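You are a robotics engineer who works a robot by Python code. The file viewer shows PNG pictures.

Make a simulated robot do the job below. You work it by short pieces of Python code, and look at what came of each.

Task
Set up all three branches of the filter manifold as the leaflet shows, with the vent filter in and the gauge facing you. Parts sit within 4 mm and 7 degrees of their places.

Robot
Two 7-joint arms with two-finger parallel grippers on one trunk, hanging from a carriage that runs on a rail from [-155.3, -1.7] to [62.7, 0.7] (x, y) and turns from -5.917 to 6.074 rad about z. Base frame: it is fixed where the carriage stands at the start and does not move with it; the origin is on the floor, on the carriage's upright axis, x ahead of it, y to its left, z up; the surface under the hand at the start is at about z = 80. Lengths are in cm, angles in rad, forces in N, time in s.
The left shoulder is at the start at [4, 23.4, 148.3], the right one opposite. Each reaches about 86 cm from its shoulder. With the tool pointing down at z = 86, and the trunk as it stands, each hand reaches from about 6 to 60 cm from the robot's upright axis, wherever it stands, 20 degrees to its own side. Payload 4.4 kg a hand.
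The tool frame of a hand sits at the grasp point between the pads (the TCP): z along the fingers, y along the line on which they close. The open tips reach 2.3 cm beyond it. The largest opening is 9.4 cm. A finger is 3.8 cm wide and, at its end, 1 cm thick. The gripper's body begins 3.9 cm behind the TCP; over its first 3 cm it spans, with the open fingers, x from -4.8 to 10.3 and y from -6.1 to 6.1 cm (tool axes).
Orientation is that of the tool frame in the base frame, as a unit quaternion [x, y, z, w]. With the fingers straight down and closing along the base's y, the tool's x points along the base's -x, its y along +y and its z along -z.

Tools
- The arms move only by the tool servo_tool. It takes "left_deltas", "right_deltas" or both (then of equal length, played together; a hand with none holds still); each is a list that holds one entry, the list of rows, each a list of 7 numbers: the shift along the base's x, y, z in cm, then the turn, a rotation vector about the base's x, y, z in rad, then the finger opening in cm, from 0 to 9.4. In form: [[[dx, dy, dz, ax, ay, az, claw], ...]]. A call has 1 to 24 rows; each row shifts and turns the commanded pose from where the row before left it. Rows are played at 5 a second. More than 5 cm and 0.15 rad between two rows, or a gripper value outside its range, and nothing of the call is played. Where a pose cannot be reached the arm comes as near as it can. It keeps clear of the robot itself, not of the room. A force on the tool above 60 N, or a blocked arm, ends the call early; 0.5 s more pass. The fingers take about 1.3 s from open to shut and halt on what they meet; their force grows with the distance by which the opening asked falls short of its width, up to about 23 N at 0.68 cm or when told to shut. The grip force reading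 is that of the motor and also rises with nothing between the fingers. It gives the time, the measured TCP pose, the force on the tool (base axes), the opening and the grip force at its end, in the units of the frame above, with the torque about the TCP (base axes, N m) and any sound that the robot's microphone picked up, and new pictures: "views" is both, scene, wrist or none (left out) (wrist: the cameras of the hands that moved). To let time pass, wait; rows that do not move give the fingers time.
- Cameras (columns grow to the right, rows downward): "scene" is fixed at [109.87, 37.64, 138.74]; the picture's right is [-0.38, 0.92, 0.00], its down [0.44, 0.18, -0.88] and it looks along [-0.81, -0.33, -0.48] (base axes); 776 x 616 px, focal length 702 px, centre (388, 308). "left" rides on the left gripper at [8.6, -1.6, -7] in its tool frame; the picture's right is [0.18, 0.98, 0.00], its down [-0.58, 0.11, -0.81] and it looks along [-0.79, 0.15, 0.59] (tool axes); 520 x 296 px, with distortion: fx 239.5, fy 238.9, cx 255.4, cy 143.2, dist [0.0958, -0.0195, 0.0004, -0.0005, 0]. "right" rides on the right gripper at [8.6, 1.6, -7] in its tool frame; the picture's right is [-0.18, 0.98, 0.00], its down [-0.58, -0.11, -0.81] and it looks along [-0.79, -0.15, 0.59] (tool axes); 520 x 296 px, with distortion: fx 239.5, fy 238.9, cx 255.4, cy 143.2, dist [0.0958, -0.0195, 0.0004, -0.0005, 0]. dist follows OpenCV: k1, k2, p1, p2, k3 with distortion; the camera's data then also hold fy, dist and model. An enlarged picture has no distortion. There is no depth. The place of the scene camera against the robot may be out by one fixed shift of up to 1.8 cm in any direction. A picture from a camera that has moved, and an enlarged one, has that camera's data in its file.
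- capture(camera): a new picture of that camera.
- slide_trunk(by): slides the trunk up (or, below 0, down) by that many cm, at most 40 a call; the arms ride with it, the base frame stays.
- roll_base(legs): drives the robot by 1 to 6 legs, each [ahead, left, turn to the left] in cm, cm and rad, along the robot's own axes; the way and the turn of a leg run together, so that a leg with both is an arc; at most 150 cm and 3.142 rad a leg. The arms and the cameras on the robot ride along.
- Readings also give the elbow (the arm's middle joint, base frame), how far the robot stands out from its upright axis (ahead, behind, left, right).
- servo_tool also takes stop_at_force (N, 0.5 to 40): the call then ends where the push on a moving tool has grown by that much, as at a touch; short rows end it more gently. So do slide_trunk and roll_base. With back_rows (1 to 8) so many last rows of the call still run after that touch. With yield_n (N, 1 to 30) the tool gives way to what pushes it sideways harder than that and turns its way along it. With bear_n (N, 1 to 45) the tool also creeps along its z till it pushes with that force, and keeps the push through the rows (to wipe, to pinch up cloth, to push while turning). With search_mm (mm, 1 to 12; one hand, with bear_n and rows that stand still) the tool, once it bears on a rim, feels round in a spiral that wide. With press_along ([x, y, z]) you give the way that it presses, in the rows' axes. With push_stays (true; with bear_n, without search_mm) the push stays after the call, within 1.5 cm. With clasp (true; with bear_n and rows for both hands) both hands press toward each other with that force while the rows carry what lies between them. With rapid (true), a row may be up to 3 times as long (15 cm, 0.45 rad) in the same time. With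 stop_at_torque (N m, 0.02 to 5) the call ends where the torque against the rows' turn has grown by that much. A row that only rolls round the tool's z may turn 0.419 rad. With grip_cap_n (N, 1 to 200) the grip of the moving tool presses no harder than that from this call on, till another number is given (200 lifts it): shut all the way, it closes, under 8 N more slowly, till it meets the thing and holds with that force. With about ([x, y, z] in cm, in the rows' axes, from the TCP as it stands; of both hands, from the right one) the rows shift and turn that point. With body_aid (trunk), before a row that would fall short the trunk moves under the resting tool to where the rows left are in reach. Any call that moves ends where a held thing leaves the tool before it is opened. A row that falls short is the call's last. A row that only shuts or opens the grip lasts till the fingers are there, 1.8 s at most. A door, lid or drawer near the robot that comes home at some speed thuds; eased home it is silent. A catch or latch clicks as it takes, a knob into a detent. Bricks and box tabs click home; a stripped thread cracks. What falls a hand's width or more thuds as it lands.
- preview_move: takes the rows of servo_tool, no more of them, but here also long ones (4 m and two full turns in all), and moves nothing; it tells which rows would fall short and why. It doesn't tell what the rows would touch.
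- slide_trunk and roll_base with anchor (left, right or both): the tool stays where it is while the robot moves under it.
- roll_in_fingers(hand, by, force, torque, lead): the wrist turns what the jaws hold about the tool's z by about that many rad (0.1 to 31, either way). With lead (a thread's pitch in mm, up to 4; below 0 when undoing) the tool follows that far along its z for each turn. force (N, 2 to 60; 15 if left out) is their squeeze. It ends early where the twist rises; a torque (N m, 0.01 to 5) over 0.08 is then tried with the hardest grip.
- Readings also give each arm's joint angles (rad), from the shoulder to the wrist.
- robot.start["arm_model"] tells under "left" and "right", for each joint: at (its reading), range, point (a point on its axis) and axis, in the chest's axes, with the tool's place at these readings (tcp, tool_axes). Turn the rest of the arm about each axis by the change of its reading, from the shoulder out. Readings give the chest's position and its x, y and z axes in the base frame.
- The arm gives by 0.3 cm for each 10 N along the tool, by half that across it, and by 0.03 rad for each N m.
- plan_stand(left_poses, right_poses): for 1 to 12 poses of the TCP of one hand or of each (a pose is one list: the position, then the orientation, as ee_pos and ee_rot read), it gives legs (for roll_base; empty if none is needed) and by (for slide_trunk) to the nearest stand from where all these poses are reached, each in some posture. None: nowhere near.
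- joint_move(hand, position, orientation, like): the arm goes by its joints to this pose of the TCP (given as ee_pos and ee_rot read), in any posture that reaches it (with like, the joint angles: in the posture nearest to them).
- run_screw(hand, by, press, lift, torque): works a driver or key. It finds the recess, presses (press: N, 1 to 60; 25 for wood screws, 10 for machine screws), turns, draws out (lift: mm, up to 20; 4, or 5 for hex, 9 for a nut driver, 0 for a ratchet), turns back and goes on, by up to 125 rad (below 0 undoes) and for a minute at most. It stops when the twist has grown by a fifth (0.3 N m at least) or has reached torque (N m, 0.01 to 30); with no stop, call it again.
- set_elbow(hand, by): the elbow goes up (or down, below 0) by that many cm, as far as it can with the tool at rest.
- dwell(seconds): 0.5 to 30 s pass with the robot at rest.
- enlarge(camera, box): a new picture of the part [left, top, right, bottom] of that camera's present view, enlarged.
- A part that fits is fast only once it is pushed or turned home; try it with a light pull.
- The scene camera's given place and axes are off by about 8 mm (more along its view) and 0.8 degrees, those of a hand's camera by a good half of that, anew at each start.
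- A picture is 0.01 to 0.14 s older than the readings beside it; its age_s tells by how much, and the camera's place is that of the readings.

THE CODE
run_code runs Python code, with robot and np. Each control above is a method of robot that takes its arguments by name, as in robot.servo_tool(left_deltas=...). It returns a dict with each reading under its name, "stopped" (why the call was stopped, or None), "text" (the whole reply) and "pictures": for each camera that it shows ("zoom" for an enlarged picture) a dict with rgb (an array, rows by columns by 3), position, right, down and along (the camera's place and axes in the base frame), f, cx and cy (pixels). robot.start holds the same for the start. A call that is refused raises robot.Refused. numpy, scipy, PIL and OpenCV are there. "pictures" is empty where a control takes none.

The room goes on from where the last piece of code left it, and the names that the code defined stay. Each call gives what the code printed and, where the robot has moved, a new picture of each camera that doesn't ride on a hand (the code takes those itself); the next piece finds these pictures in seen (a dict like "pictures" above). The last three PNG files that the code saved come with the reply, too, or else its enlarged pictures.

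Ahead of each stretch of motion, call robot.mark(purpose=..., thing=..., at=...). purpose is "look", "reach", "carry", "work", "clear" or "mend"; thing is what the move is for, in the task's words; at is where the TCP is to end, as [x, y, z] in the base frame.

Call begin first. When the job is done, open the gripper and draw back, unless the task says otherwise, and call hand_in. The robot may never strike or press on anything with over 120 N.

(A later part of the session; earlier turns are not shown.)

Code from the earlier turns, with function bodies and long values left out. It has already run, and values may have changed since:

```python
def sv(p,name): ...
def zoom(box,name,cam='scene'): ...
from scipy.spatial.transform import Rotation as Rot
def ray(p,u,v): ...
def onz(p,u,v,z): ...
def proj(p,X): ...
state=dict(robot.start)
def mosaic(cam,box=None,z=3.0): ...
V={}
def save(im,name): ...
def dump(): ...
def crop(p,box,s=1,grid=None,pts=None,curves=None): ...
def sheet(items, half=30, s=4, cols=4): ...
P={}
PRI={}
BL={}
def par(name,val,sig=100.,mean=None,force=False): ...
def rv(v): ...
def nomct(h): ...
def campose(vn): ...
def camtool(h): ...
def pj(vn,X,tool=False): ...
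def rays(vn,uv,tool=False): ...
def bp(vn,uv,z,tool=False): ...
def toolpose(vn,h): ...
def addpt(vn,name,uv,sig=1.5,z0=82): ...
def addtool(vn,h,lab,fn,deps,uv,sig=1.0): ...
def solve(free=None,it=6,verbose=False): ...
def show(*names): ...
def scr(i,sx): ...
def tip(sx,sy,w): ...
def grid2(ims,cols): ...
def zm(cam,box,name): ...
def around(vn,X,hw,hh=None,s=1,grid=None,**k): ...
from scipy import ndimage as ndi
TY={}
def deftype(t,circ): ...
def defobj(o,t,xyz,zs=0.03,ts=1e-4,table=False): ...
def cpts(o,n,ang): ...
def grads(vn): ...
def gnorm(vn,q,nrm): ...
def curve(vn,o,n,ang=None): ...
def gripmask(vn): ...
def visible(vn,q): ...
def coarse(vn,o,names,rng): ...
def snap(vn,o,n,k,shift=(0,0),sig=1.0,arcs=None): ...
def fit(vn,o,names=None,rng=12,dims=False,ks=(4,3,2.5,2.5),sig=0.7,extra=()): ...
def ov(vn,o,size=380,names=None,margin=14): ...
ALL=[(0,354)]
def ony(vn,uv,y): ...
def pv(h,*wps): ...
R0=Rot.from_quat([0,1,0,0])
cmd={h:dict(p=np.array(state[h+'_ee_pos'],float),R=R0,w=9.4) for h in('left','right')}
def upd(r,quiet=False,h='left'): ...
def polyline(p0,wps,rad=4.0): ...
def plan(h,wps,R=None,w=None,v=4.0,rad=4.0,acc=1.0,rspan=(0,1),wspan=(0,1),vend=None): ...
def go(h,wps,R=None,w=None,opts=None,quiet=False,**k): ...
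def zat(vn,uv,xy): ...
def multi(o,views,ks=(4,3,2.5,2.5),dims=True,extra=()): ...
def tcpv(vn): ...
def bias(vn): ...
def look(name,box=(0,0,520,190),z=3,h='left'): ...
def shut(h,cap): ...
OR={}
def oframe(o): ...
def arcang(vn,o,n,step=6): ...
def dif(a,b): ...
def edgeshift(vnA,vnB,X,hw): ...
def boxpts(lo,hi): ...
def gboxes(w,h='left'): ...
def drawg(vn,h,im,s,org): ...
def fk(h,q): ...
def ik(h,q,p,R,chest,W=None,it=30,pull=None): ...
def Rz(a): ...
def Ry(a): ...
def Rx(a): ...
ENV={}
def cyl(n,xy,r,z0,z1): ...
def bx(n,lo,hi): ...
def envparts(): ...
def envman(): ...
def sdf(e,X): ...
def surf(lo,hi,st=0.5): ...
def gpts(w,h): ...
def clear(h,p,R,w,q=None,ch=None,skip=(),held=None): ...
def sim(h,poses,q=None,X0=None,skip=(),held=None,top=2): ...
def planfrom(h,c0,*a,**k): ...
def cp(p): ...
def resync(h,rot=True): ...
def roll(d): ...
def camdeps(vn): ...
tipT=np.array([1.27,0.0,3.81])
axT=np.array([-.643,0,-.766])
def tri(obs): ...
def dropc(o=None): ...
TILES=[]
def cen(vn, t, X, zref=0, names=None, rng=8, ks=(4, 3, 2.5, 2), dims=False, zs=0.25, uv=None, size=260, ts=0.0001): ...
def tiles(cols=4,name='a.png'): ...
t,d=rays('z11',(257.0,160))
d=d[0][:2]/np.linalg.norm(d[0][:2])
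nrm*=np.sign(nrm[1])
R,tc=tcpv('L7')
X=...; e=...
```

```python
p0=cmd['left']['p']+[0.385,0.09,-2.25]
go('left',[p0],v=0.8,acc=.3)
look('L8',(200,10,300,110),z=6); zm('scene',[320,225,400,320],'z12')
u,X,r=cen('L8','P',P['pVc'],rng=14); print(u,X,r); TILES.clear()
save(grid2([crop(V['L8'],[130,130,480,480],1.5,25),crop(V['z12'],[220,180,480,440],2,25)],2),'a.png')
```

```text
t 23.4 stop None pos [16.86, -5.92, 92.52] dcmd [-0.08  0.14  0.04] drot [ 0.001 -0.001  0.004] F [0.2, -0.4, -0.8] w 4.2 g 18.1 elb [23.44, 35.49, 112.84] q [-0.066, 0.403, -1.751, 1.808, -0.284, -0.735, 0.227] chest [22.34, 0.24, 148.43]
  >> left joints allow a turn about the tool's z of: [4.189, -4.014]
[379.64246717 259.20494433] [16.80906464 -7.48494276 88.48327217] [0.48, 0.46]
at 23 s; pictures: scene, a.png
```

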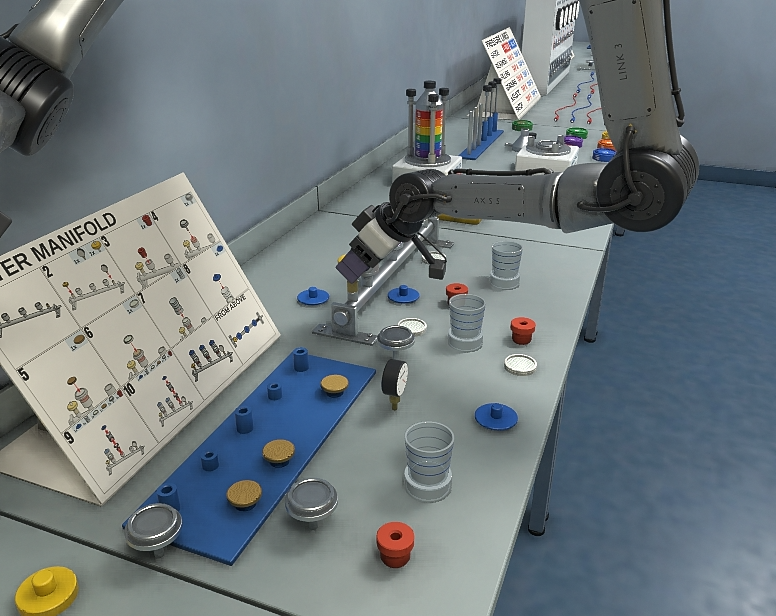

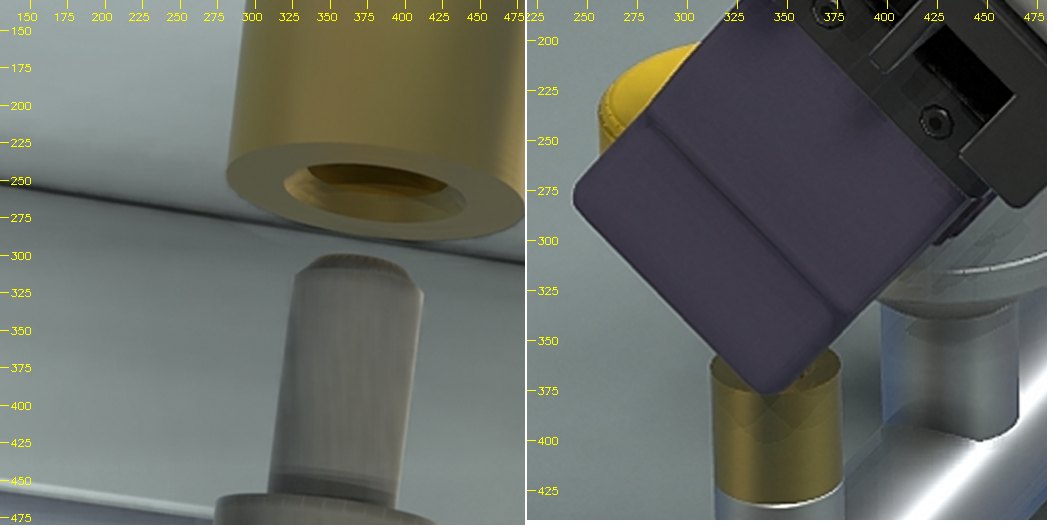

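```python
addpt('L8','pVc',u,0.8); solve({'n_L8'})
t,d=rays('z12',(255.3,237)); d=d[0][:2]/np.linalg.norm(d[0][:2]); nrm=np.array([d[1],-d[0]]); nrm*=np.sign(nrm[1])
o,e=rays('L8',(370,309)); e=e[0]; s=(2.225-(o[:2]-t[:2])@nrm)/(e[:2]@nrm); X=o+s*e; print('pin',X.round(2),'port',P['pVc'].round(2),bias('L8'))
dxy=P['pVc'][:2]-X[:2]; assert np.abs(dxy).max()<0.2
def press(h,dist,F,step=0.2,dxy=(0,0),**o):
    n=int(np.ceil(dist/step)); rows=np.zeros((n,7)); rows[:,2]=-dist/n; rows[:,6]=cmd[h]['w']; rows[0,:2]=dxy
    z0=state[h+'_ee_pos'][2]; cmd[h]['p']=cmd[h]['p']+rows[:,:3].sum(0)
    r=upd(robot.servo_tool(**{h+'_deltas':[rows.tolist()]},stop_at_force=F,**o),h=h); print('went down',round(z0-r[h+'_ee_pos'][2],2))
    if r['stopped']: cmd[h]['p'][2]=r[h+'_ee_pos'][2]
    return r
robot.mark(purpose='work',thing='vent filter',at=(cmd['left']['p']-[0,0,1.9]).round(1).tolist())
press('left',2.3,5,dxy=dxy)
look('L9',(200,10,300,110),z=6); save(crop(V['L9'],[100,100,560,600],1.2,25),'a.png')
```

```text
pin [16.83 -7.59 88.93] port [16.86 -7.51 88.5 ] [-0.06932388  0.12286593  0.11909697]
t 25.0 stop stopped in row 5 (left hand): the force on the tool changed by as much as was asked; the commanded pose now lies on the row's line, as far along as the tool got pos [17.01, -5.95, 91.99] dcmd [0.05 0.04 1.81] drot [ 0.001 -0.001  0.004] F [-0.1, 0.6, -0.6] w 4.2 g 17.9 elb [23.27, 35.5, 112.79] q [-0.066, 0.401, -1.745, 1.787, -0.284, -0.716, 0.229] chest [22.34, 0.24, 148.43]
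  >> left joints allow a turn about the tool's z of: [4.189, -3.84]
  >> stopped in row 5 (left hand): the force on the tool changed by as much as was asked; the commanded pose now lies on the row's line, as far along as the tool got
went down 0.53
at 25 s; pictures: scene, a.png
```

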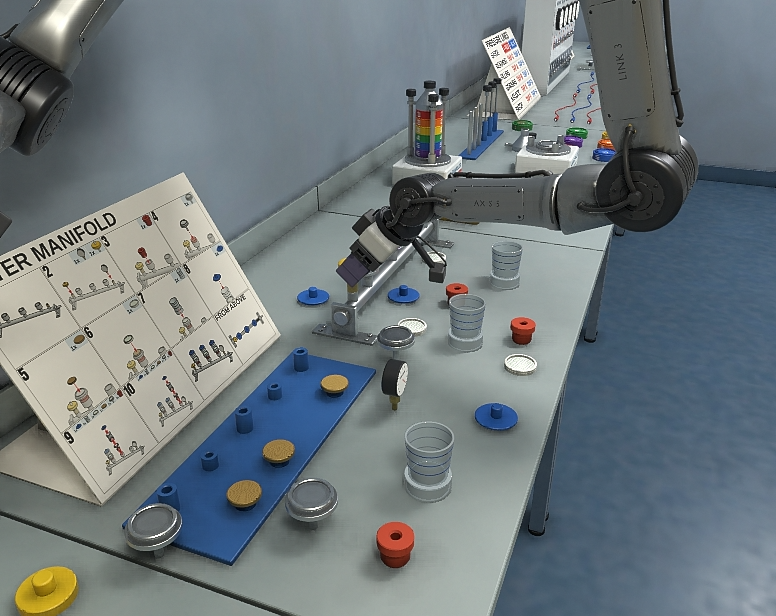

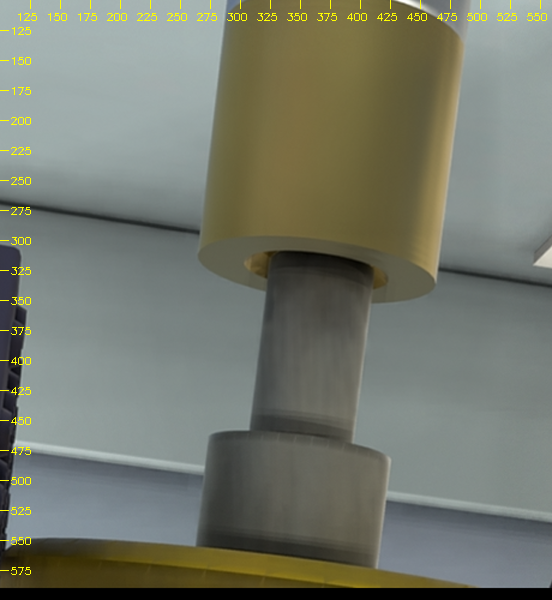

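```python
zm('scene',[320,225,400,320],'z13')
def edge1(vn,u,v,half=5,rows=3):
    im=V[vn]['rgb'].astype(np.float32); g=im[int(v)-rows:int(v)+rows+1].mean(0); g=ndi.gaussian_filter1d(g,0.8,axis=0,order=1); m=np.linalg.norm(g,axis=1)
    i=int(round(u))-half+m[int(round(u))-half:int(round(u))+half+1].argmax(); a,b,c=m[i-1:i+2]; return i+0.5*(a-c)/(a-2*b+c)
def lat(vn,uv,xy):
    t,d=rays(vn,uv); d=d[0][:2]/np.linalg.norm(d[0][:2]); n=np.array([d[1],-d[0]]); n*=np.sign(n[1]); return (t[:2]-np.array(xy[:2]))@n
uL,uR=edge1('z6',146,270),edge1('z6',330,255); print(uL,uR,'disc r',(lat('z6',(uR,255),P['Vnt'])-lat('z6',(uL,270),P['Vnt']))/2)
for vn,v in(('z12',245),('z13',263)):
    uL=edge1(vn,256,v); a,b=edge1(vn,313,400),edge1(vn,378,400)
    print(vn,uL,a,b,lat(vn,(uL,v),P['pVc']),lat(vn,(a,400),P['pVc']),lat(vn,(b,400),P['pVc']))
save(crop(V['z13'],[220,180,480,460],2,25),'a.png')
```

```text
148.53750360012054 329.1833164691925 disc r 2.172171854375101
z12 255.7920607328415 312.3729911148548 376.3398011624813 -2.2787491000366042 -0.8878555949859437 0.8753736935352237
z13 256.967469971627 312.3524677455425 376.30326268076897 -2.265873208166766 -0.8884207291928689 0.8743656169906697
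at 25 s; pictures: a.png
```

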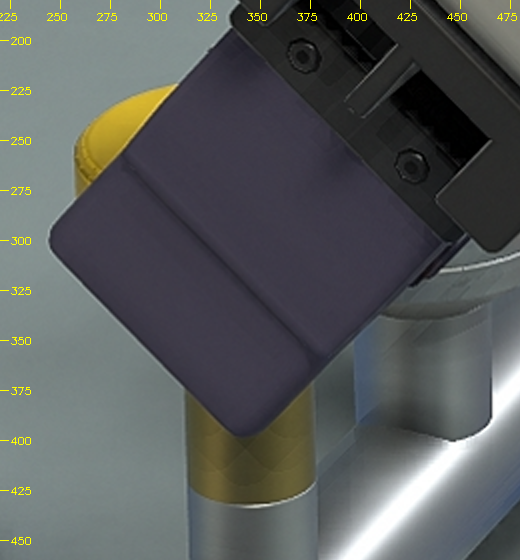

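```python
def rows_(h,rows,**o):
    rows=np.array([list(r)+[0]*(6-len(r))+[cmd[h]['w']] if len(r)<7 else r for r in rows],float); z0=state[h+'_ee_pos'][2]
    cmd[h]['p']=cmd[h]['p']+rows[:,:3].sum(0); cmd[h]['w']=float(rows[-1,6]); cmd[h]['R']=Rot.from_rotvec(rows[:,3:6].sum(0))*cmd[h]['R']
    r=upd(robot.servo_tool(**{h+'_deltas':[rows.tolist()]},**o),h=h); print('went down',round(z0-r[h+'_ee_pos'][2],2),'T',r[h+'_wrist_torque'])
    if r['stopped'] or 'bear_n' in o: cmd[h]['p']=np.array(r[h+'_ee_pos'],float)
    return r
resync('left',False)
rows_('left',[[-0.02,0.1,0]]+[[0,0,-0.1]]*4+[[0,0,-0.2]]*7,stop_at_force=9)
look('L9',(200,10,300,110),z=6); zm('scene',[320,225,400,320],'z13')
save(grid2([crop(V['L9'],[100,100,560,600],1.1,25),crop(V['z13'],[220,200,480,475],2,25)],2),'a.png')
```

```text
t 28.0 stop stopped in row 12 (left hand): the force on the tool changed by as much as was asked; the commanded pose now lies on the row's line, as far along as the tool got pos [16.88, -5.82, 90.71] dcmd [-0.11  0.03  0.52] drot [-0.005  0.002  0.004] F [0.4, 0.2, 0.2] w 4.2 g 17.9 elb [23.28, 35.21, 112.79] q [-0.072, 0.396, -1.737, 1.74, -0.29, -0.672, 0.236] chest [22.34, 0.24, 148.42]
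  >> left joints allow a turn about the tool's z of: [4.189, -3.84]
  >> heard: snap
  >> stopped in row 12 (left hand): the force on the tool changed by as much as was asked; the commanded pose now lies on the row's line, as far along as the tool got
went down 1.28 T [0.02, 0.02, 0.0]
at 28 s; pictures: scene, a.png
```

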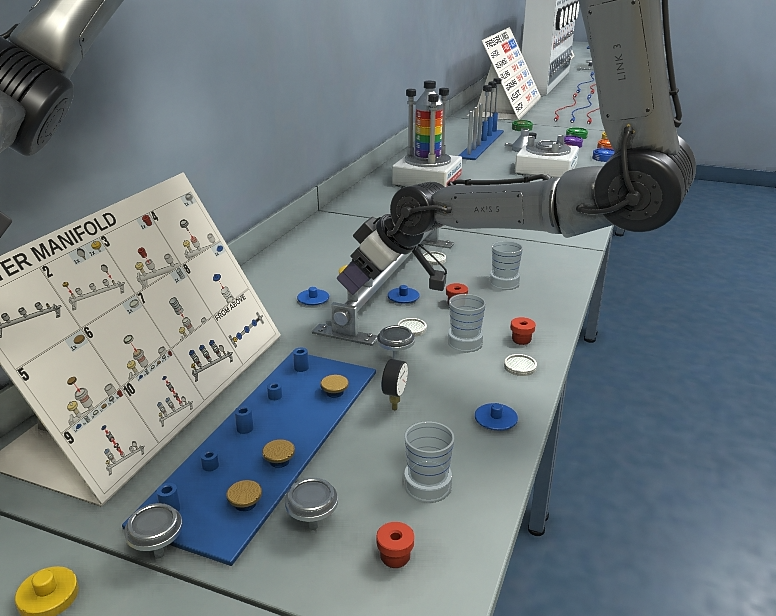

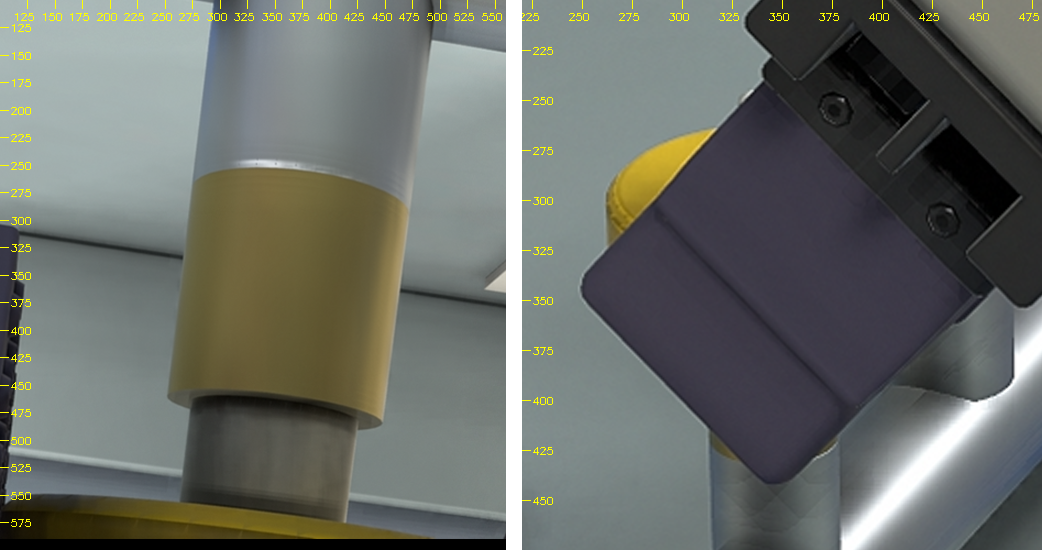

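```python
a=(P['c1c'][:2]-P['pVc'][:2]); 
MAN={'pV':tuple(P['pVc'][:2]),'c1':tuple(P['c1c'][:2])}
for n,uv,z in(('c2',(1568,926),90.5),('c3',(1655,843),90.5),('pG',(1693,845),88.5)): print(n,bp('S0',uv,z).round(2))
for n,dx in(('c2',-12),('c3',-24),('pG',-30)): MAN[n]=(P['c1c'][0]+dx,P['c1c'][1]+dx*0.0135)
def envman():
    for n,xy in MAN.items():
        if n[0]=='c': cyl(n,xy,2.1,87.2,90.52); cyl(n+'n',xy,1.0,84,87.3)
        else: cyl(n,xy,.9,84,88.5)
    ENV['pipe']=('s',np.array([22,-7.45,84.2]),np.array([-28,-8.12,84.2]),1.2)
envman(); print(MAN)
for w in(4.8,5.0): print(w,clear('left',np.array([16.88,-5.85,90.71]),cmd['left']['R'],w)[:2])
cyl('Vs',MAN['pV'],2.2,89.4,90.7); cyl('Vn',MAN['pV'],.45,90,92)
deftype('G',{'dial':(1.0,2.05,ALL),'back':(-1.0,2.1,ALL)})
defobj('G','G',[36.0,7.7,84.75],zs=1,ts=.1); OR['G']=Rx(-np.pi/2).as_matrix()
save(grid2([ov('z7','G',400,['dial'],margin=40),ov('L1','G',400,['back'],margin=60),crop(V['L1'],[1270,90,1400,220],3,25),crop(V['L4'],[1030,0,1130,100],4,25)],4),'a.png')
```

```text
c2 [-1.31 -7.77 90.5 ]
c3 [-13.16  -7.91  90.5 ]
pG [-18.74  -7.87  88.5 ]
{'pV': (np.float64(16.85541906013504), np.float64(-7.510270676872799)), 'c1': (np.float64(10.839354671524099), np.float64(-7.588112992008121)), 'c2': (np.float64(-1.1606453284759013), np.float64(-7.750112992008121)), 'c3': (np.float64(-13.160645328475901), np.float64(-7.912112992008121)), 'pG': (np.float64(-19.1606453284759), np.float64(-7.993112992008121))}
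4.8 [(0.43, 'c1', 'tip-1'), (1.53, 'pV', 'tip1')]
5.0 [(0.33, 'c1', 'tip-1'), (1.54, 'st1', 'tip1')]
at 28 s; pictures: a.png
```

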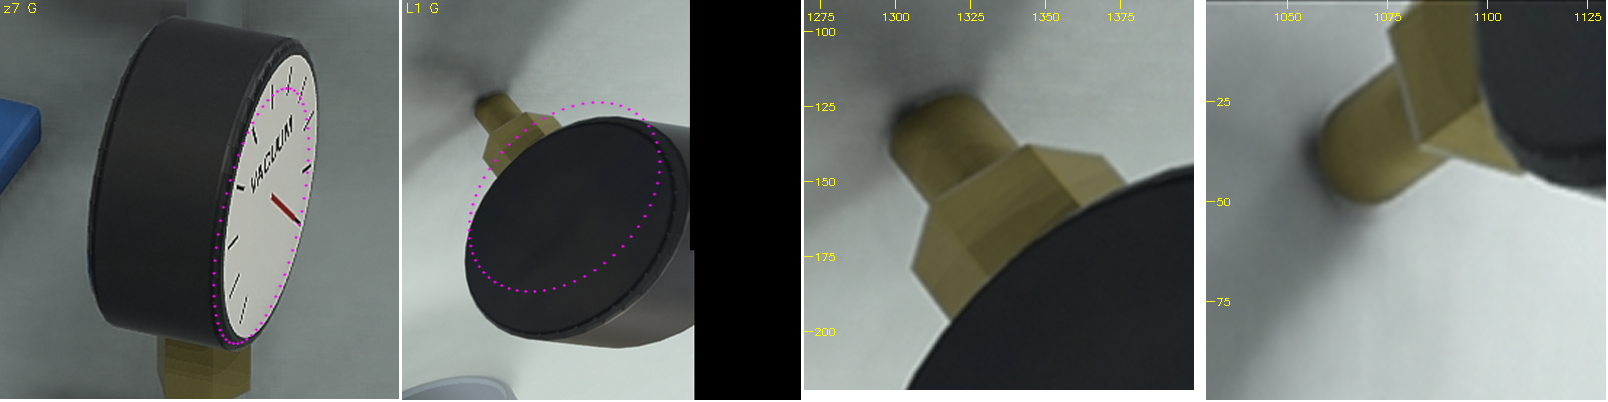

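```python
print(tri([('z7',(388,465)),('L1',(1315.5,137)),('L4',(1070.5,38))]))
deftype('G',{'dial':(1.1,2.25,ALL),'back':(-1.1,2.36,[(100,260)])})
PRI['c_G_dial'][1][0]=0.1; PRI['c_G_back'][1][0]=0.1
defobj('G','G',[35.95,7.7,85.2],zs=1,ts=.1); PRI['o_G'][1][3]=0.005
TY['G']['back']=ALL
multi('G',{'z7':['dial'],'L1':['back']},ks=(10,8,6,4,3,2.5))
R,t=oframe('G'); print(t.round(2),R[:,2].round(3)); show('c_G_dial','c_G_back')
save(grid2([ov('z7','G',400,['dial'],margin=40),ov('L1','G',400,['back'],margin=60)],2),'a.png'); dropc()
```

```text
(array([36.38916283,  7.88331237, 80.28319431]), [array([ 0. , -0.3]), array([-1.8, -0.5]), array([ 1.7, -0.4])])
[36.17  7.9  85.26] [-0.039  0.999 -0.001]
c_G_dial [0.999 2.249] +- [0.072 0.016]
c_G_back [-0.999  2.539] +- [0.072 0.014]
at 28 s; pictures: a.png
```

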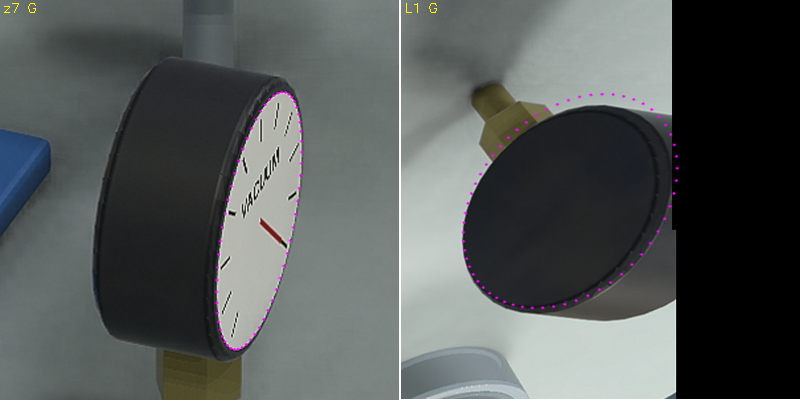

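```python
def opn(h,w): 
    cmd[h]['w']=w; return upd(robot.servo_tool(**{h+'_deltas':[[[0,0,0,0,0,0,w]]]}),h=h)
resync('left')
bx('G',(33.9,6.7,80),(38.9,9.1,87.8))
Rg=Rz(0.039)*R0; p=cmd['left']['p']; c=dict(cmd['left']); c['w']=4.9
wp=[p+[0,1.5,8],(36.39,7.88,99),(36.39,7.88,93.2)]
ps=planfrom('left',c,wp,R=Rg,w=6.5,rspan=(.14,.85),wspan=(.25,1),v=3,acc=.5,vend=.7,rad=4); print(len(ps),sim('left',ps,skip=('Vs',),top=4))
robot.mark(purpose='clear',thing='vent filter',at=(p+[0,1.5,8]).round(1).tolist())
opn('left',4.9)
robot.mark(purpose='reach',thing='gauge',at=[36.4,7.9,86.3])
go('left',wp,R=Rg,w=6.5,rspan=(.14,.85),wspan=(.25,1),v=3,acc=.5,vend=.7,rad=4)
look('L10',(0,0,520,190),z=3); save(V['L10'],'a.png'); zm('scene',[320,225,400,320],'z14'); save(crop(V['z14'],[200,150,560,500],1.5),'b.png')
```

```text
22 (array([-0.28232648,  0.37272346, -0.92299687,  2.00735039, -0.01116207,
       -1.54395176,  1.01317632]), {'err': np.float64(0.0), 'lim': (np.float64(0.31), 4), 'jump': np.float64(0.09), 'near': [(0.38, 'c1', 'tip-1'), (1.63, 'pV', 'tip1'), (1.76, 'st1', 'tip1'), (1.96, 'Vn', 'tip1')]})
t 28.9 stop None pos [16.88, -5.82, 90.71] dcmd [0. 0. 0.] drot [ 0.001 -0.002 -0.002] F [-0.2, -0.3, -0.3] w 4.93 g 0.0 elb [22.99, 35.38, 112.85] q [-0.073, 0.394, -1.737, 1.74, -0.291, -0.675, 0.234] chest [22.34, 0.24, 148.43]
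  >> left joints allow a turn about the tool's z of: [4.189, -3.84]
t 33.5 stop None pos [36.35, 7.8, 93.02] dcmd [-0.04 -0.08 -0.18] drot [-0.     0.008 -0.003] F [0.5, -0.8, 0.3] w 6.53 g 0.0 elb [17.95, 34.29, 113.59] q [-0.288, 0.36, -0.916, 1.997, -0.012, -1.546, 0.998] chest [22.34, 0.24, 148.46]
  >> left joints allow a turn about the tool's z of: [5.411, -1.92]
at 34 s; pictures: scene, a.png, b.png
```

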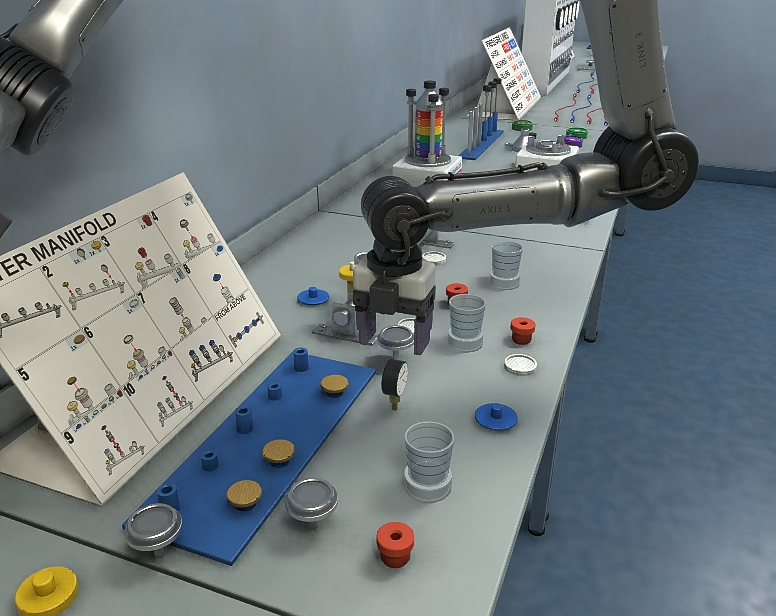

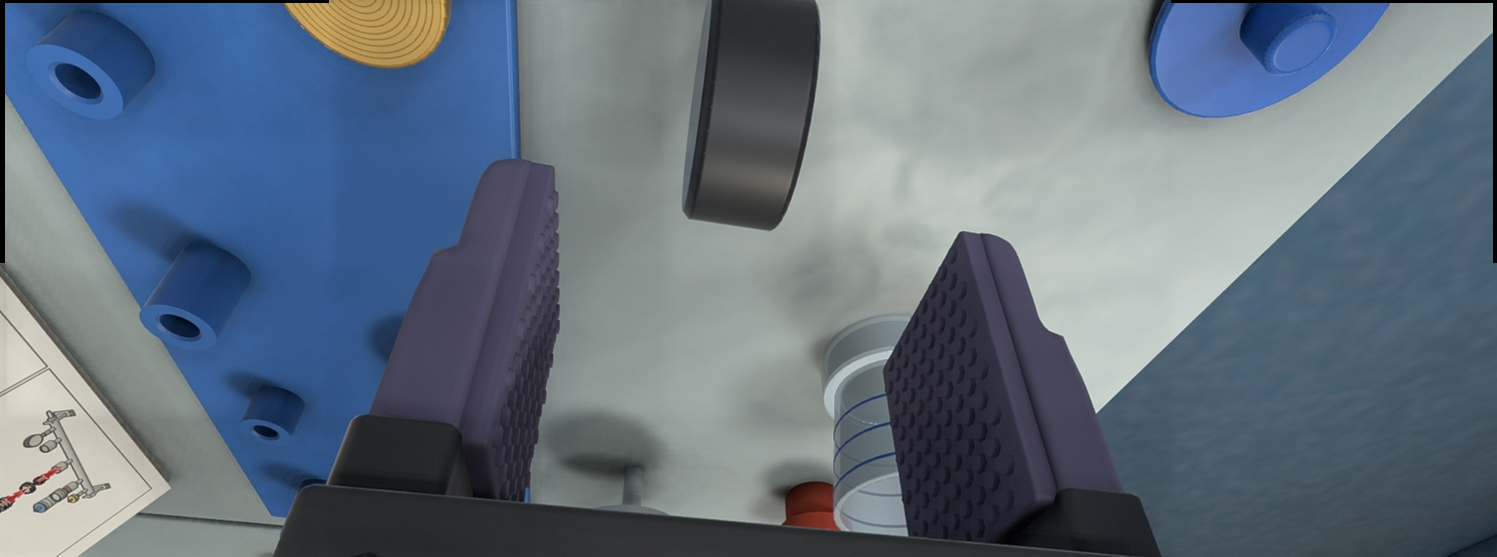

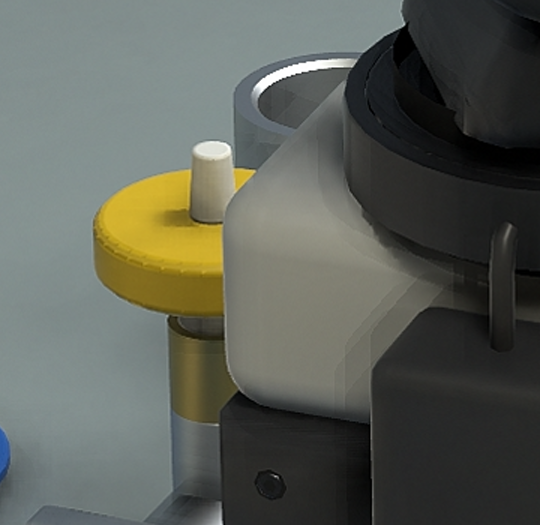

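```python
for n,uv in{'k2':(78,81),'k3':(179,327),'k4':(265.5,431.5)}.items(): addpt('L10',n,uv,1.5)
solve({'n_L10'}); show('n_L10'); print(bias('L10'))
deftype('G',{'dial':(1.1,2.25,ALL),'fr':(0.95,2.42,ALL),'bk':(-0.95,2.42,ALL),'back':(-1.1,2.27,ALL)})
defobj('G','G',[36.39,7.88,85.35],zs=.2,ts=.02); OR['G']=(Rz(.039)*Rx(-np.pi/2)).as_matrix()
save(grid2([ov('L10','G',500,margin=20),ov('z7','G',500,margin=20),ov('L1','G',500,margin=20)],3),'a.png')
```

```text
n_L10 [ 0.049 -0.036  0.085 -0.001 -0.001  0.001] +- [0.056 0.056 0.06  0.002 0.002 0.002]
[ 0.03952811 -0.11037134  0.01728776]
at 34 s; pictures: a.png
```

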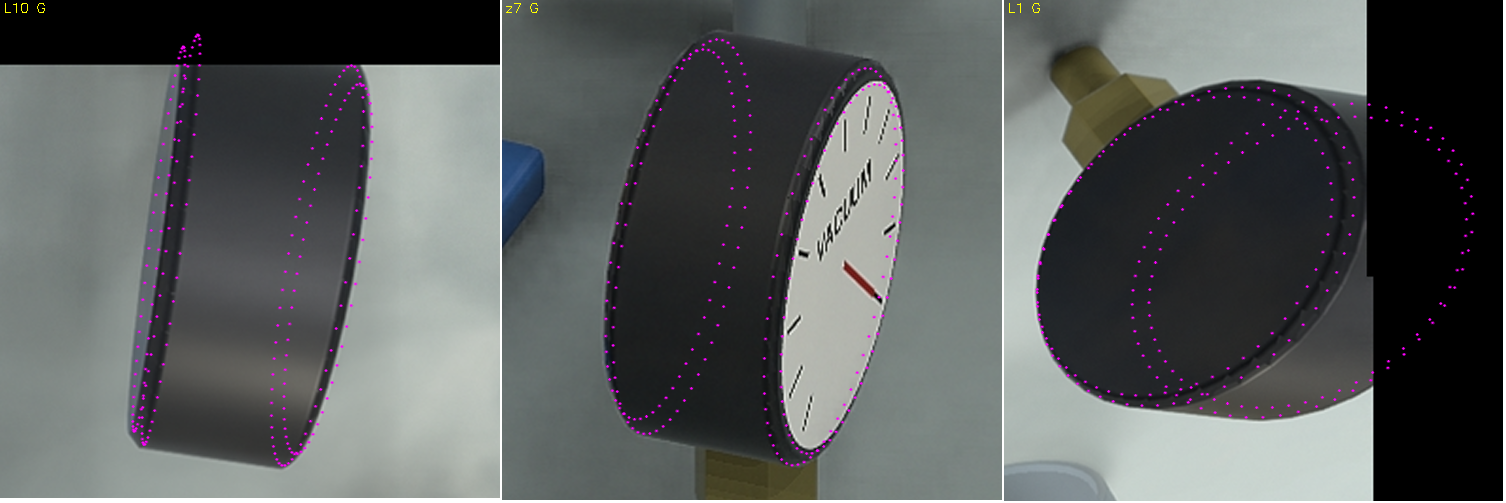

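```python
def truerot(vn):
    cmd[V[vn]['cam']]['R']=Rot.from_matrix(tcpv(vn)[0])
print((Rot.from_matrix(tcpv('L10')[0])*cmd['left']['R'].inv()).as_rotvec().round(4))
truerot('L10'); Rg=Rz(0.028)*R0
g=np.array([36.39,7.86,86.4])-bias('L10')
go('left',[(g[0],g[1],91),g],R=Rg,v=1.3,acc=.4,vend=.25,rad=1,rspan=(0,.4))
look('L11',(170,30,350,170),z=3); camdeps('L11'); print(bias('L11'))
zm('scene',[360,335,430,415],'z15')
save(grid2([ov('L11','G',500,margin=70),crop(V['z15'],[190,50,590,550],1)],2),'a.png')
```

```text
[ 0.0006  0.008  -0.0027]
t 35.8 stop None pos [36.4, 7.88, 86.45] dcmd [ 0.05 -0.09  0.07] drot [-0.004 -0.004 -0.   ] F [-1.2, 0.5, 0.1] w 6.53 g 0.2 elb [19.0, 33.38, 113.01] q [-0.262, 0.335, -0.927, 1.765, -0.017, -1.337, 0.997] chest [22.37, 0.23, 148.37]
  >> left joints allow a turn about the tool's z of: [5.411, -1.92]
[-0.10264399  0.00992933 -0.10773557]
at 36 s; pictures: scene, a.png
```

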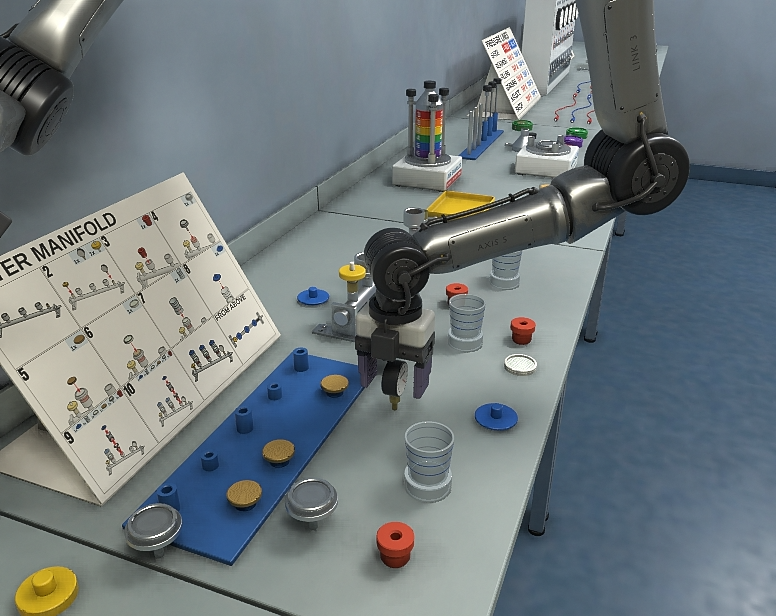

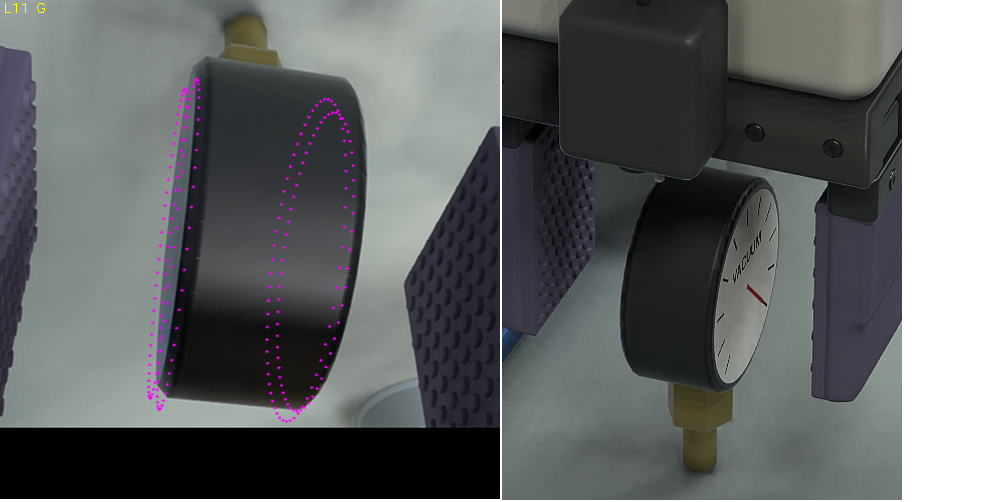

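```python
shut('left',7)
look('L12',(170,30,350,170),z=3); zm('scene',[360,335,430,415],'z16')
save(grid2([V['L12']['rgb'],crop(V['z16'],[190,50,590,550],1)],2),'a.png')
```

```text
t 39.3 stop None pos [36.4, 7.86, 86.44] dcmd [ 0.05 -0.11  0.06] drot [-0.004 -0.004 -0.   ] F [-0.2, -0.5, 0.1] w 2.2 g 7.0 elb [19.0, 33.38, 113.01] q [-0.262, 0.335, -0.927, 1.765, -0.017, -1.337, 0.997] chest [22.36, 0.24, 148.37]
  >> left joints allow a turn about the tool's z of: [5.411, -1.92]
at 39 s; pictures: scene, a.png
```

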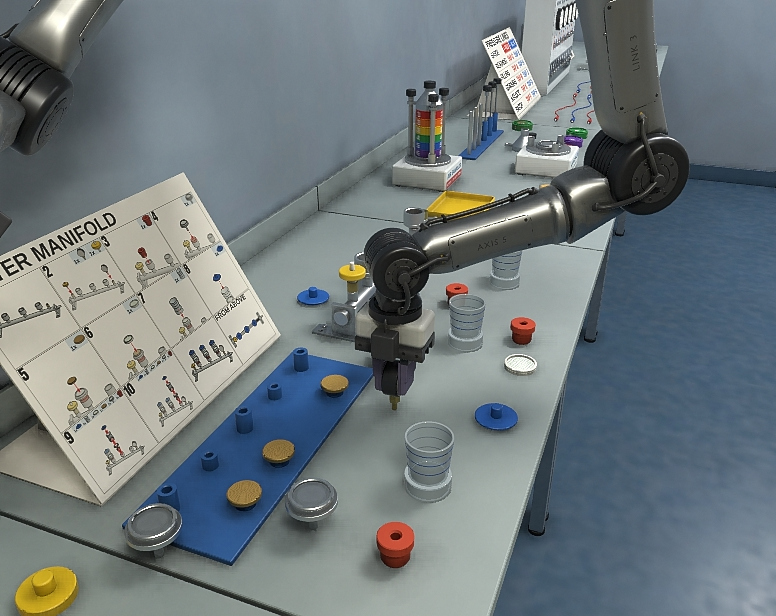

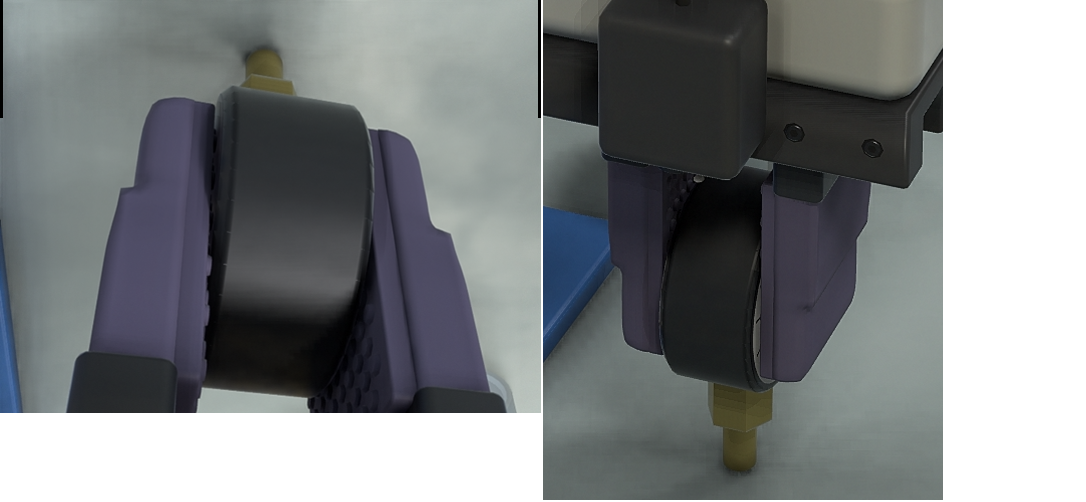

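```python
ENV.pop('G')
tipG=np.array([0,0,6.42]); 
robot.mark(purpose='carry',thing='gauge',at=[-19.2,-8.0,93.4])
go('left',[cmd['left']['p']+[0,0,13.5]],v=3,acc=.7,opts=dict(grip_cap_n=18))
def roll(d):
    h0=state['robot x, y, heading'][2]; Rl=cmd['left']['R']
    r=robot.roll_base(legs=[[d,(0.011-h0)*d,0]]); upd(r,True); resync('left'); resync('right')
    print('rolled',r['stopped'],r['robot x, y, heading'],r['chest position'],r['left_ee_pos'],r['left_ee_rot'],r['right_ee_pos']); return r
roll(-30)
Rp=Rz(0.0135)*R0; pre=np.array([*MAN['pG'],88.5+1.8+6.42])
heldG=np.array([[0,0,6.42],[2.5,0,1],[-2.5,0,1],[0,0,3.5]])
wp=[(pre[0],pre[1]+1,100.2),pre]
rows,ps=plan('left',wp,R=Rp,v=3.5,acc=.8,vend=.5,rad=4); print(len(ps),sim('left',ps,held=heldG,top=4))
```

```text
t 41.6 stop None pos [36.53, 8.01, 99.88] dcmd [ 0.18  0.04 -0.  ] drot [-0.004 -0.004 -0.   ] F [0.7, 0.0, -0.4] w 2.17 g 17.9 elb [17.77, 35.01, 113.58] q [-0.29, 0.372, -0.92, 2.213, -0.017, -1.738, 0.993] chest [22.41, 0.1, 148.24]
  >> left joints allow a turn about the tool's z of: [5.585, -1.745]
rolled None [-7.39, -0.03, -0.006] [-7.58, -0.01, 148.31] [6.6, 7.67, 99.97] [-0.012, 1.0, -0.003, 0.001] [52.24, -16.67, 109.57]
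15 (array([-0.60011773,  0.09818391, -1.37015073,  1.74981506, -0.56778459,
       -1.5283231 ,  1.37395228]), {'err': np.float64(0.0), 'lim': (np.float64(0.26), 6), 'jump': np.float64(0.07), 'near': [(1.8, 'pG', 'held'), (3.7, 'c3', 'held'), (4.9, 'pipe', 'held'), (5.48, 'st2', 'held')]})
at 44 s; pictures: scene
```

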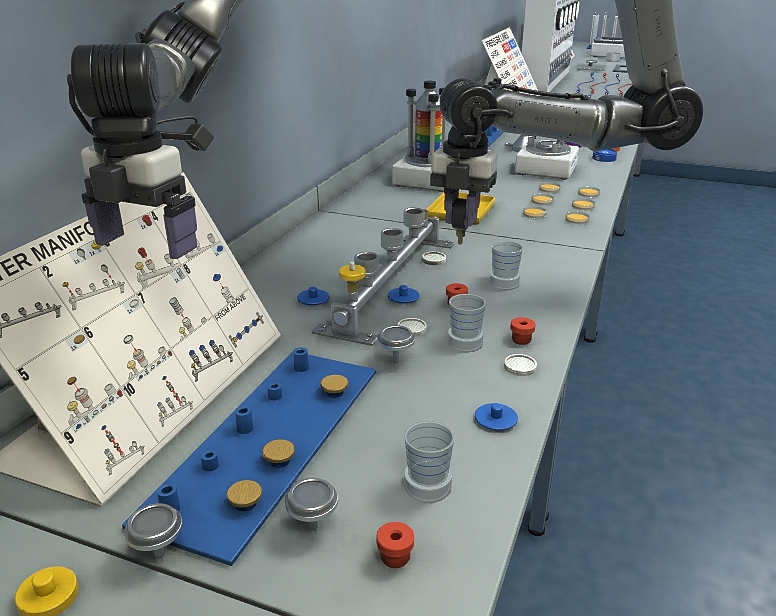

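```python
look('L13',(0,0,520,190),z=3)
go('left',wp,R=Rp,v=3.5,acc=.8,vend=.5,rad=4)
look('L14',(0,0,520,190),z=3); save(V['L14'],'a.png'); zm('scene',[380,160,460,260],'z17'); save(crop(V['z17'],[200,50,600,500],1.5,25),'b.png')
```

```text
t 47.2 stop None pos [-19.27, -7.75, 96.67] dcmd [-0.11  0.24 -0.05] drot [-0.004 -0.004  0.   ] F [0.7, -0.1, -1.2] w 2.17 g 18.0 elb [-24.52, 24.23, 117.08] q [-0.606, 0.103, -1.365, 1.749, -0.576, -1.517, 1.377] chest [-7.62, -0.01, 148.34]
  >> left joints allow a turn about the tool's z of: [3.491, -2.094]
at 47 s; pictures: scene, a.png, b.png
```

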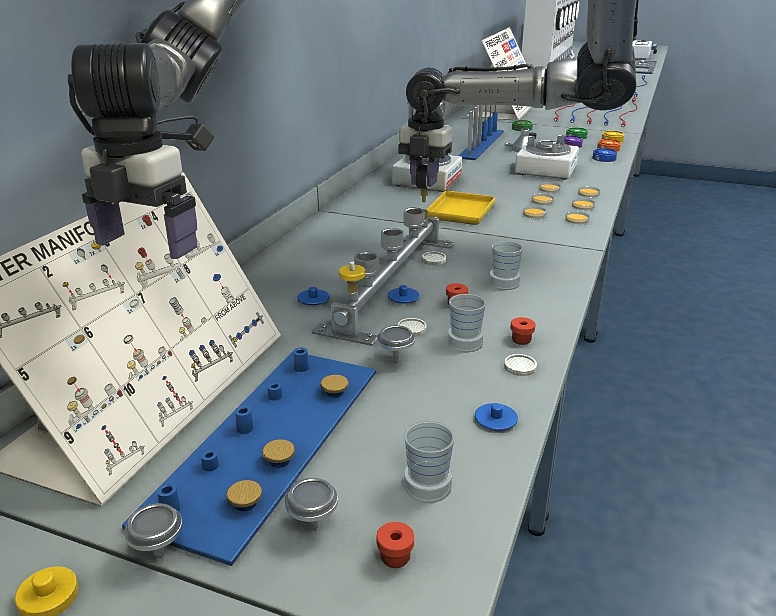

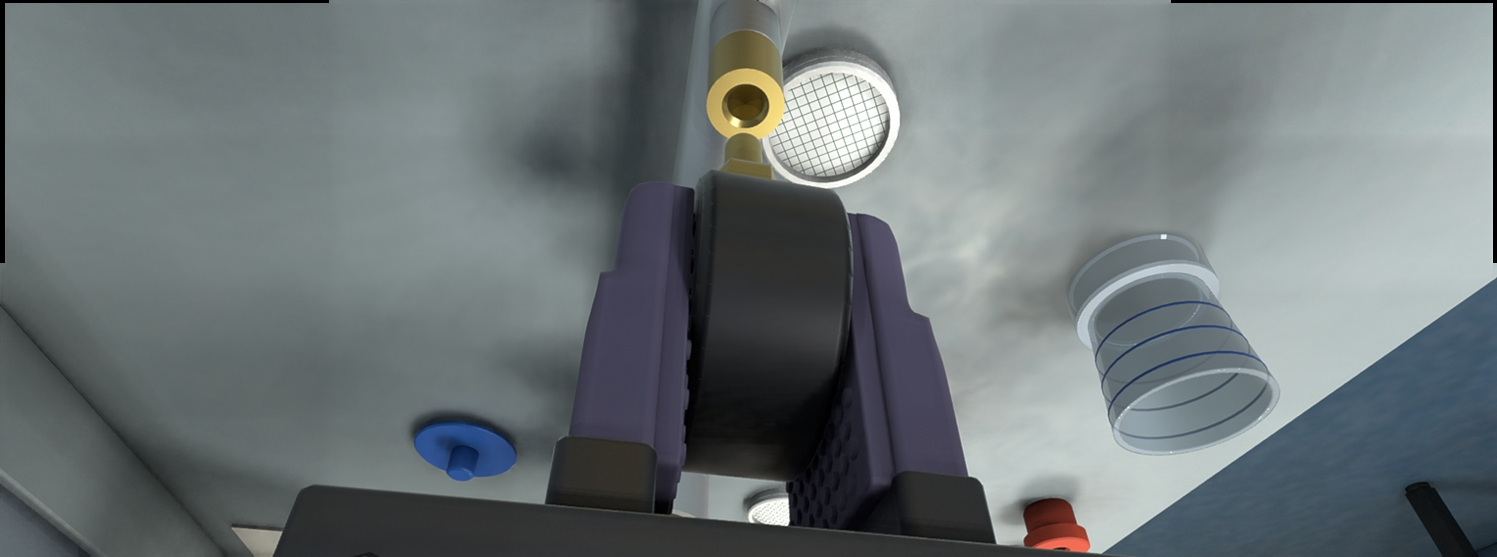

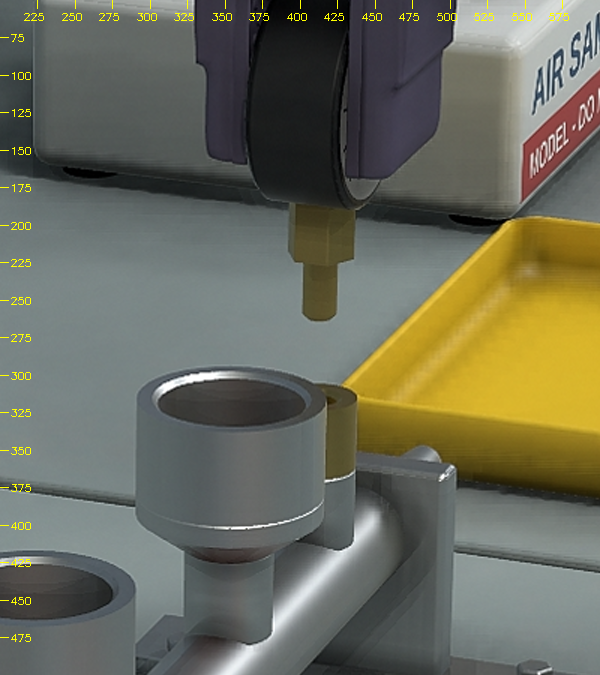

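```python
look('L14z',(220,10,300,70),z=6)
deftype('N',{'e0':(0,.29,[(-50,50)]),'e1':(.1,.39,[(-88,88)])})
u1,X,r=cen('L14z','P',[*MAN['pG'],88.5],rng=25,zs=.02); print(u1,X,r)
V['L14z']['mask']=(V['L14z']['rgb'].max(2)==0).astype(np.uint8)
u2,X,r=cen('L14z','N',[-19.25,-7.8,90.3],names=['e1'],rng=20,zs=.02); print(u2,X,r)
TY['P']['out']=[(20,160)]
u3,X,r=cen('z17','P',[*MAN['pG'],88.5],uv=(413,317),names=['out'],rng=3,zs=.02); print(u3,X,r); TY['P']['out']=ALL
a,b=edge1('z17',402,245),edge1('z17',425,245); print(a,b,edge1('z17',437,345))
u4=np.array([(a+b)/2,260.3])
Xp,e=tri([('L14z',u1),('z17',u3)]); print('port',Xp.round(3),e)
Xt,e=tri([('L14z',u2),('z17',u4)]); print('tip',Xt.round(3),e); R,t=tcpv('L14z'); print(R.T@(Xt-t))
print(lat('z17',(u4[0],245),Xp),lat('z17',(edge1('z17',437,345),345),Xp))
tiles()
```

```text
[252.10772047 165.44920015] [-19.05022037  -7.6843988   88.50053616] [0.82, 0.72]
[241.63518453 241.44465144] [-19.22954979  -7.85179941  90.29872037] [0.47]
[411.64625824 314.30669075] [-19.07629207  -7.95306209  88.50003131] [0.24]
401.341994702816 424.23758256435394 437.62386739254
port [-19.027  -7.802  88.528] [array([-10.4,   1.3]), array([3.6, 0.3])]
tip [-19.262  -7.936  90.387] [array([-7.1,  0.8]), array([2.4, 0.2])]
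[ 0.12104829 -0.09116532  6.30442275]
-0.1376393343572513 0.7995573250796554
at 47 s; pictures: a.png
```

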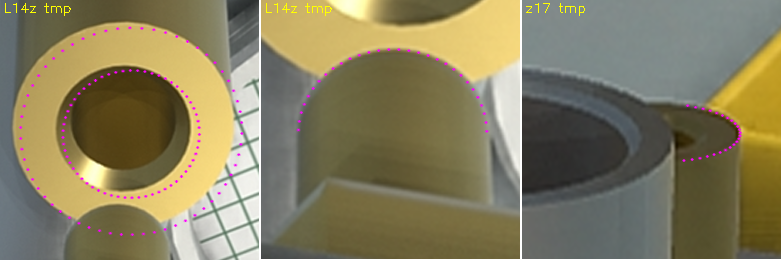

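```python
u1,X,r=cen('L14z','P',[*MAN['pG'],88.5],uv=u1-[4.5,3],rng=0,zs=.1,ks=(6,5,4,3,3)); print(u1,X,r)
addpt('L14z','pGc',u1,1.0,88.5); addpt('z17','pGc',u3,1.0)
BL[('z','pGc')]=(['pGc','pVc'],lambda:np.array([(P['pGc'][2]-P['pVc'][2])/0.02,(np.linalg.norm(P['pGc']-P['pVc'])-36)/0.1]))
solve(); show('pGc','pVc','c1c','n_L14z','cam_scene','cam_left')
Xt,e=tri([('L14z',u2),('z17',u4)]); print('tip',Xt.round(3),e); R,t=tcpv('L14z'); print(R.T@(Xt-t),(Rot.from_matrix(R)*Rp.inv()).as_rotvec().round(4))
print(lat('z17',(u4[0],245),P['pGc']),lat('z17',(edge1('z17',437,345),345),P['pGc']))
tiles()
```

```text
[246.48841501 161.41704791] [-19.0312492   -7.74610646  88.407404  ] [0.28, 0.56]
pGc [-19.108  -7.823  88.499] +- [0.075 0.071 0.057]
pVc [16.842 -7.453 88.499] +- [0.048 0.048 0.054]
c1c [10.842 -7.512 90.507] +- [0.071 0.071 0.058]
n_L14z [-0.009 -0.049 -0.012 -0.     0.    -0.   ] +- [0.068 0.068 0.076 0.002 0.002 0.002]
cam_scene [-5.6350e-01  3.0100e-01 -1.1143e+00  7.3000e-03  1.1000e-03  2.0000e-03] +- [0.1091 0.0918 0.0882 0.001  0.0012 0.0009]
cam_left [-0.1799  0.0271 -0.4991 -0.0068  0.003  -0.0018] +- [0.0158 0.0386 0.0399 0.0027 0.0015 0.001 ]
tip [-19.307  -7.915  90.374] [array([ 1. , -0.3]), array([-0.2, -0. ])]
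[ 0.15441527 -0.0110254   6.30332293] [-0.0034 -0.0041  0.0032]
-0.02323286808842189 0.9170855950360587
at 47 s; pictures: a.png
```

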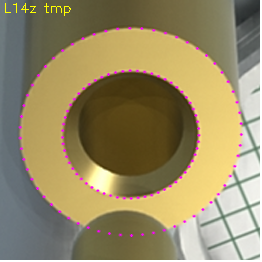

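```python
go('left',[cmd['left']['p']+[0.19,0.11,-1.2]],v=0.6,acc=.25)
look('L15z',(220,10,300,70),z=6); zm('scene',[380,160,460,260],'z18')
V['L15z']['mask']=(V['L15z']['rgb'].max(2)==0).astype(np.uint8)
TY['P']['out']=[(-120,120)]; TY['P']['ch']=[(-70,70)]
u1,X,r=cen('L15z','P',P['pGc'],rng=14,zs=.1,ks=(6,5,4,3,3)); print(u1,X,r); TY['P']['out']=ALL; TY['P']['ch']=ALL
addpt('L15z','pGc',u1,1.0); solve({'n_L15z'})
R,t=tcpv('L15z'); Xt=t+R@np.array([0.154,-0.011,6.303]); print('tip',Xt.round(3),'port',P['pGc'].round(3))
u=pj('z18',Xt)[0]; a,b=edge1('z18',u[0]-11.5,u[1]-14),edge1('z18',u[0]+11.5,u[1]-14); print('lat',lat('z18',((a+b)/2,u[1]-14),P['pGc'])-0.03)
TILES.append(crop(V['z18'],[370,260,456,346],3)); tiles()
```

```text
t 48.7 stop None pos [-19.01, -7.75, 95.47] dcmd [-0.04  0.13 -0.05] drot [-0.002 -0.004  0.   ] F [-0.4, -0.1, -0.9] w 2.17 g 18.3 elb [-23.91, 24.09, 116.83] q [-0.597, 0.101, -1.353, 1.717, -0.567, -1.487, 1.382] chest [-7.62, -0.01, 148.34]
  >> left joints allow a turn about the tool's z of: [3.665, -2.094]
[244.06235254 202.76294688] [-19.15801631  -7.62605606  88.44425732] [0.45, 0.33]
tip [-19.074  -7.83   89.161] port [-19.108  -7.823  88.499]
lat -0.059669788582286915
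at 49 s; pictures: scene, a.png
```

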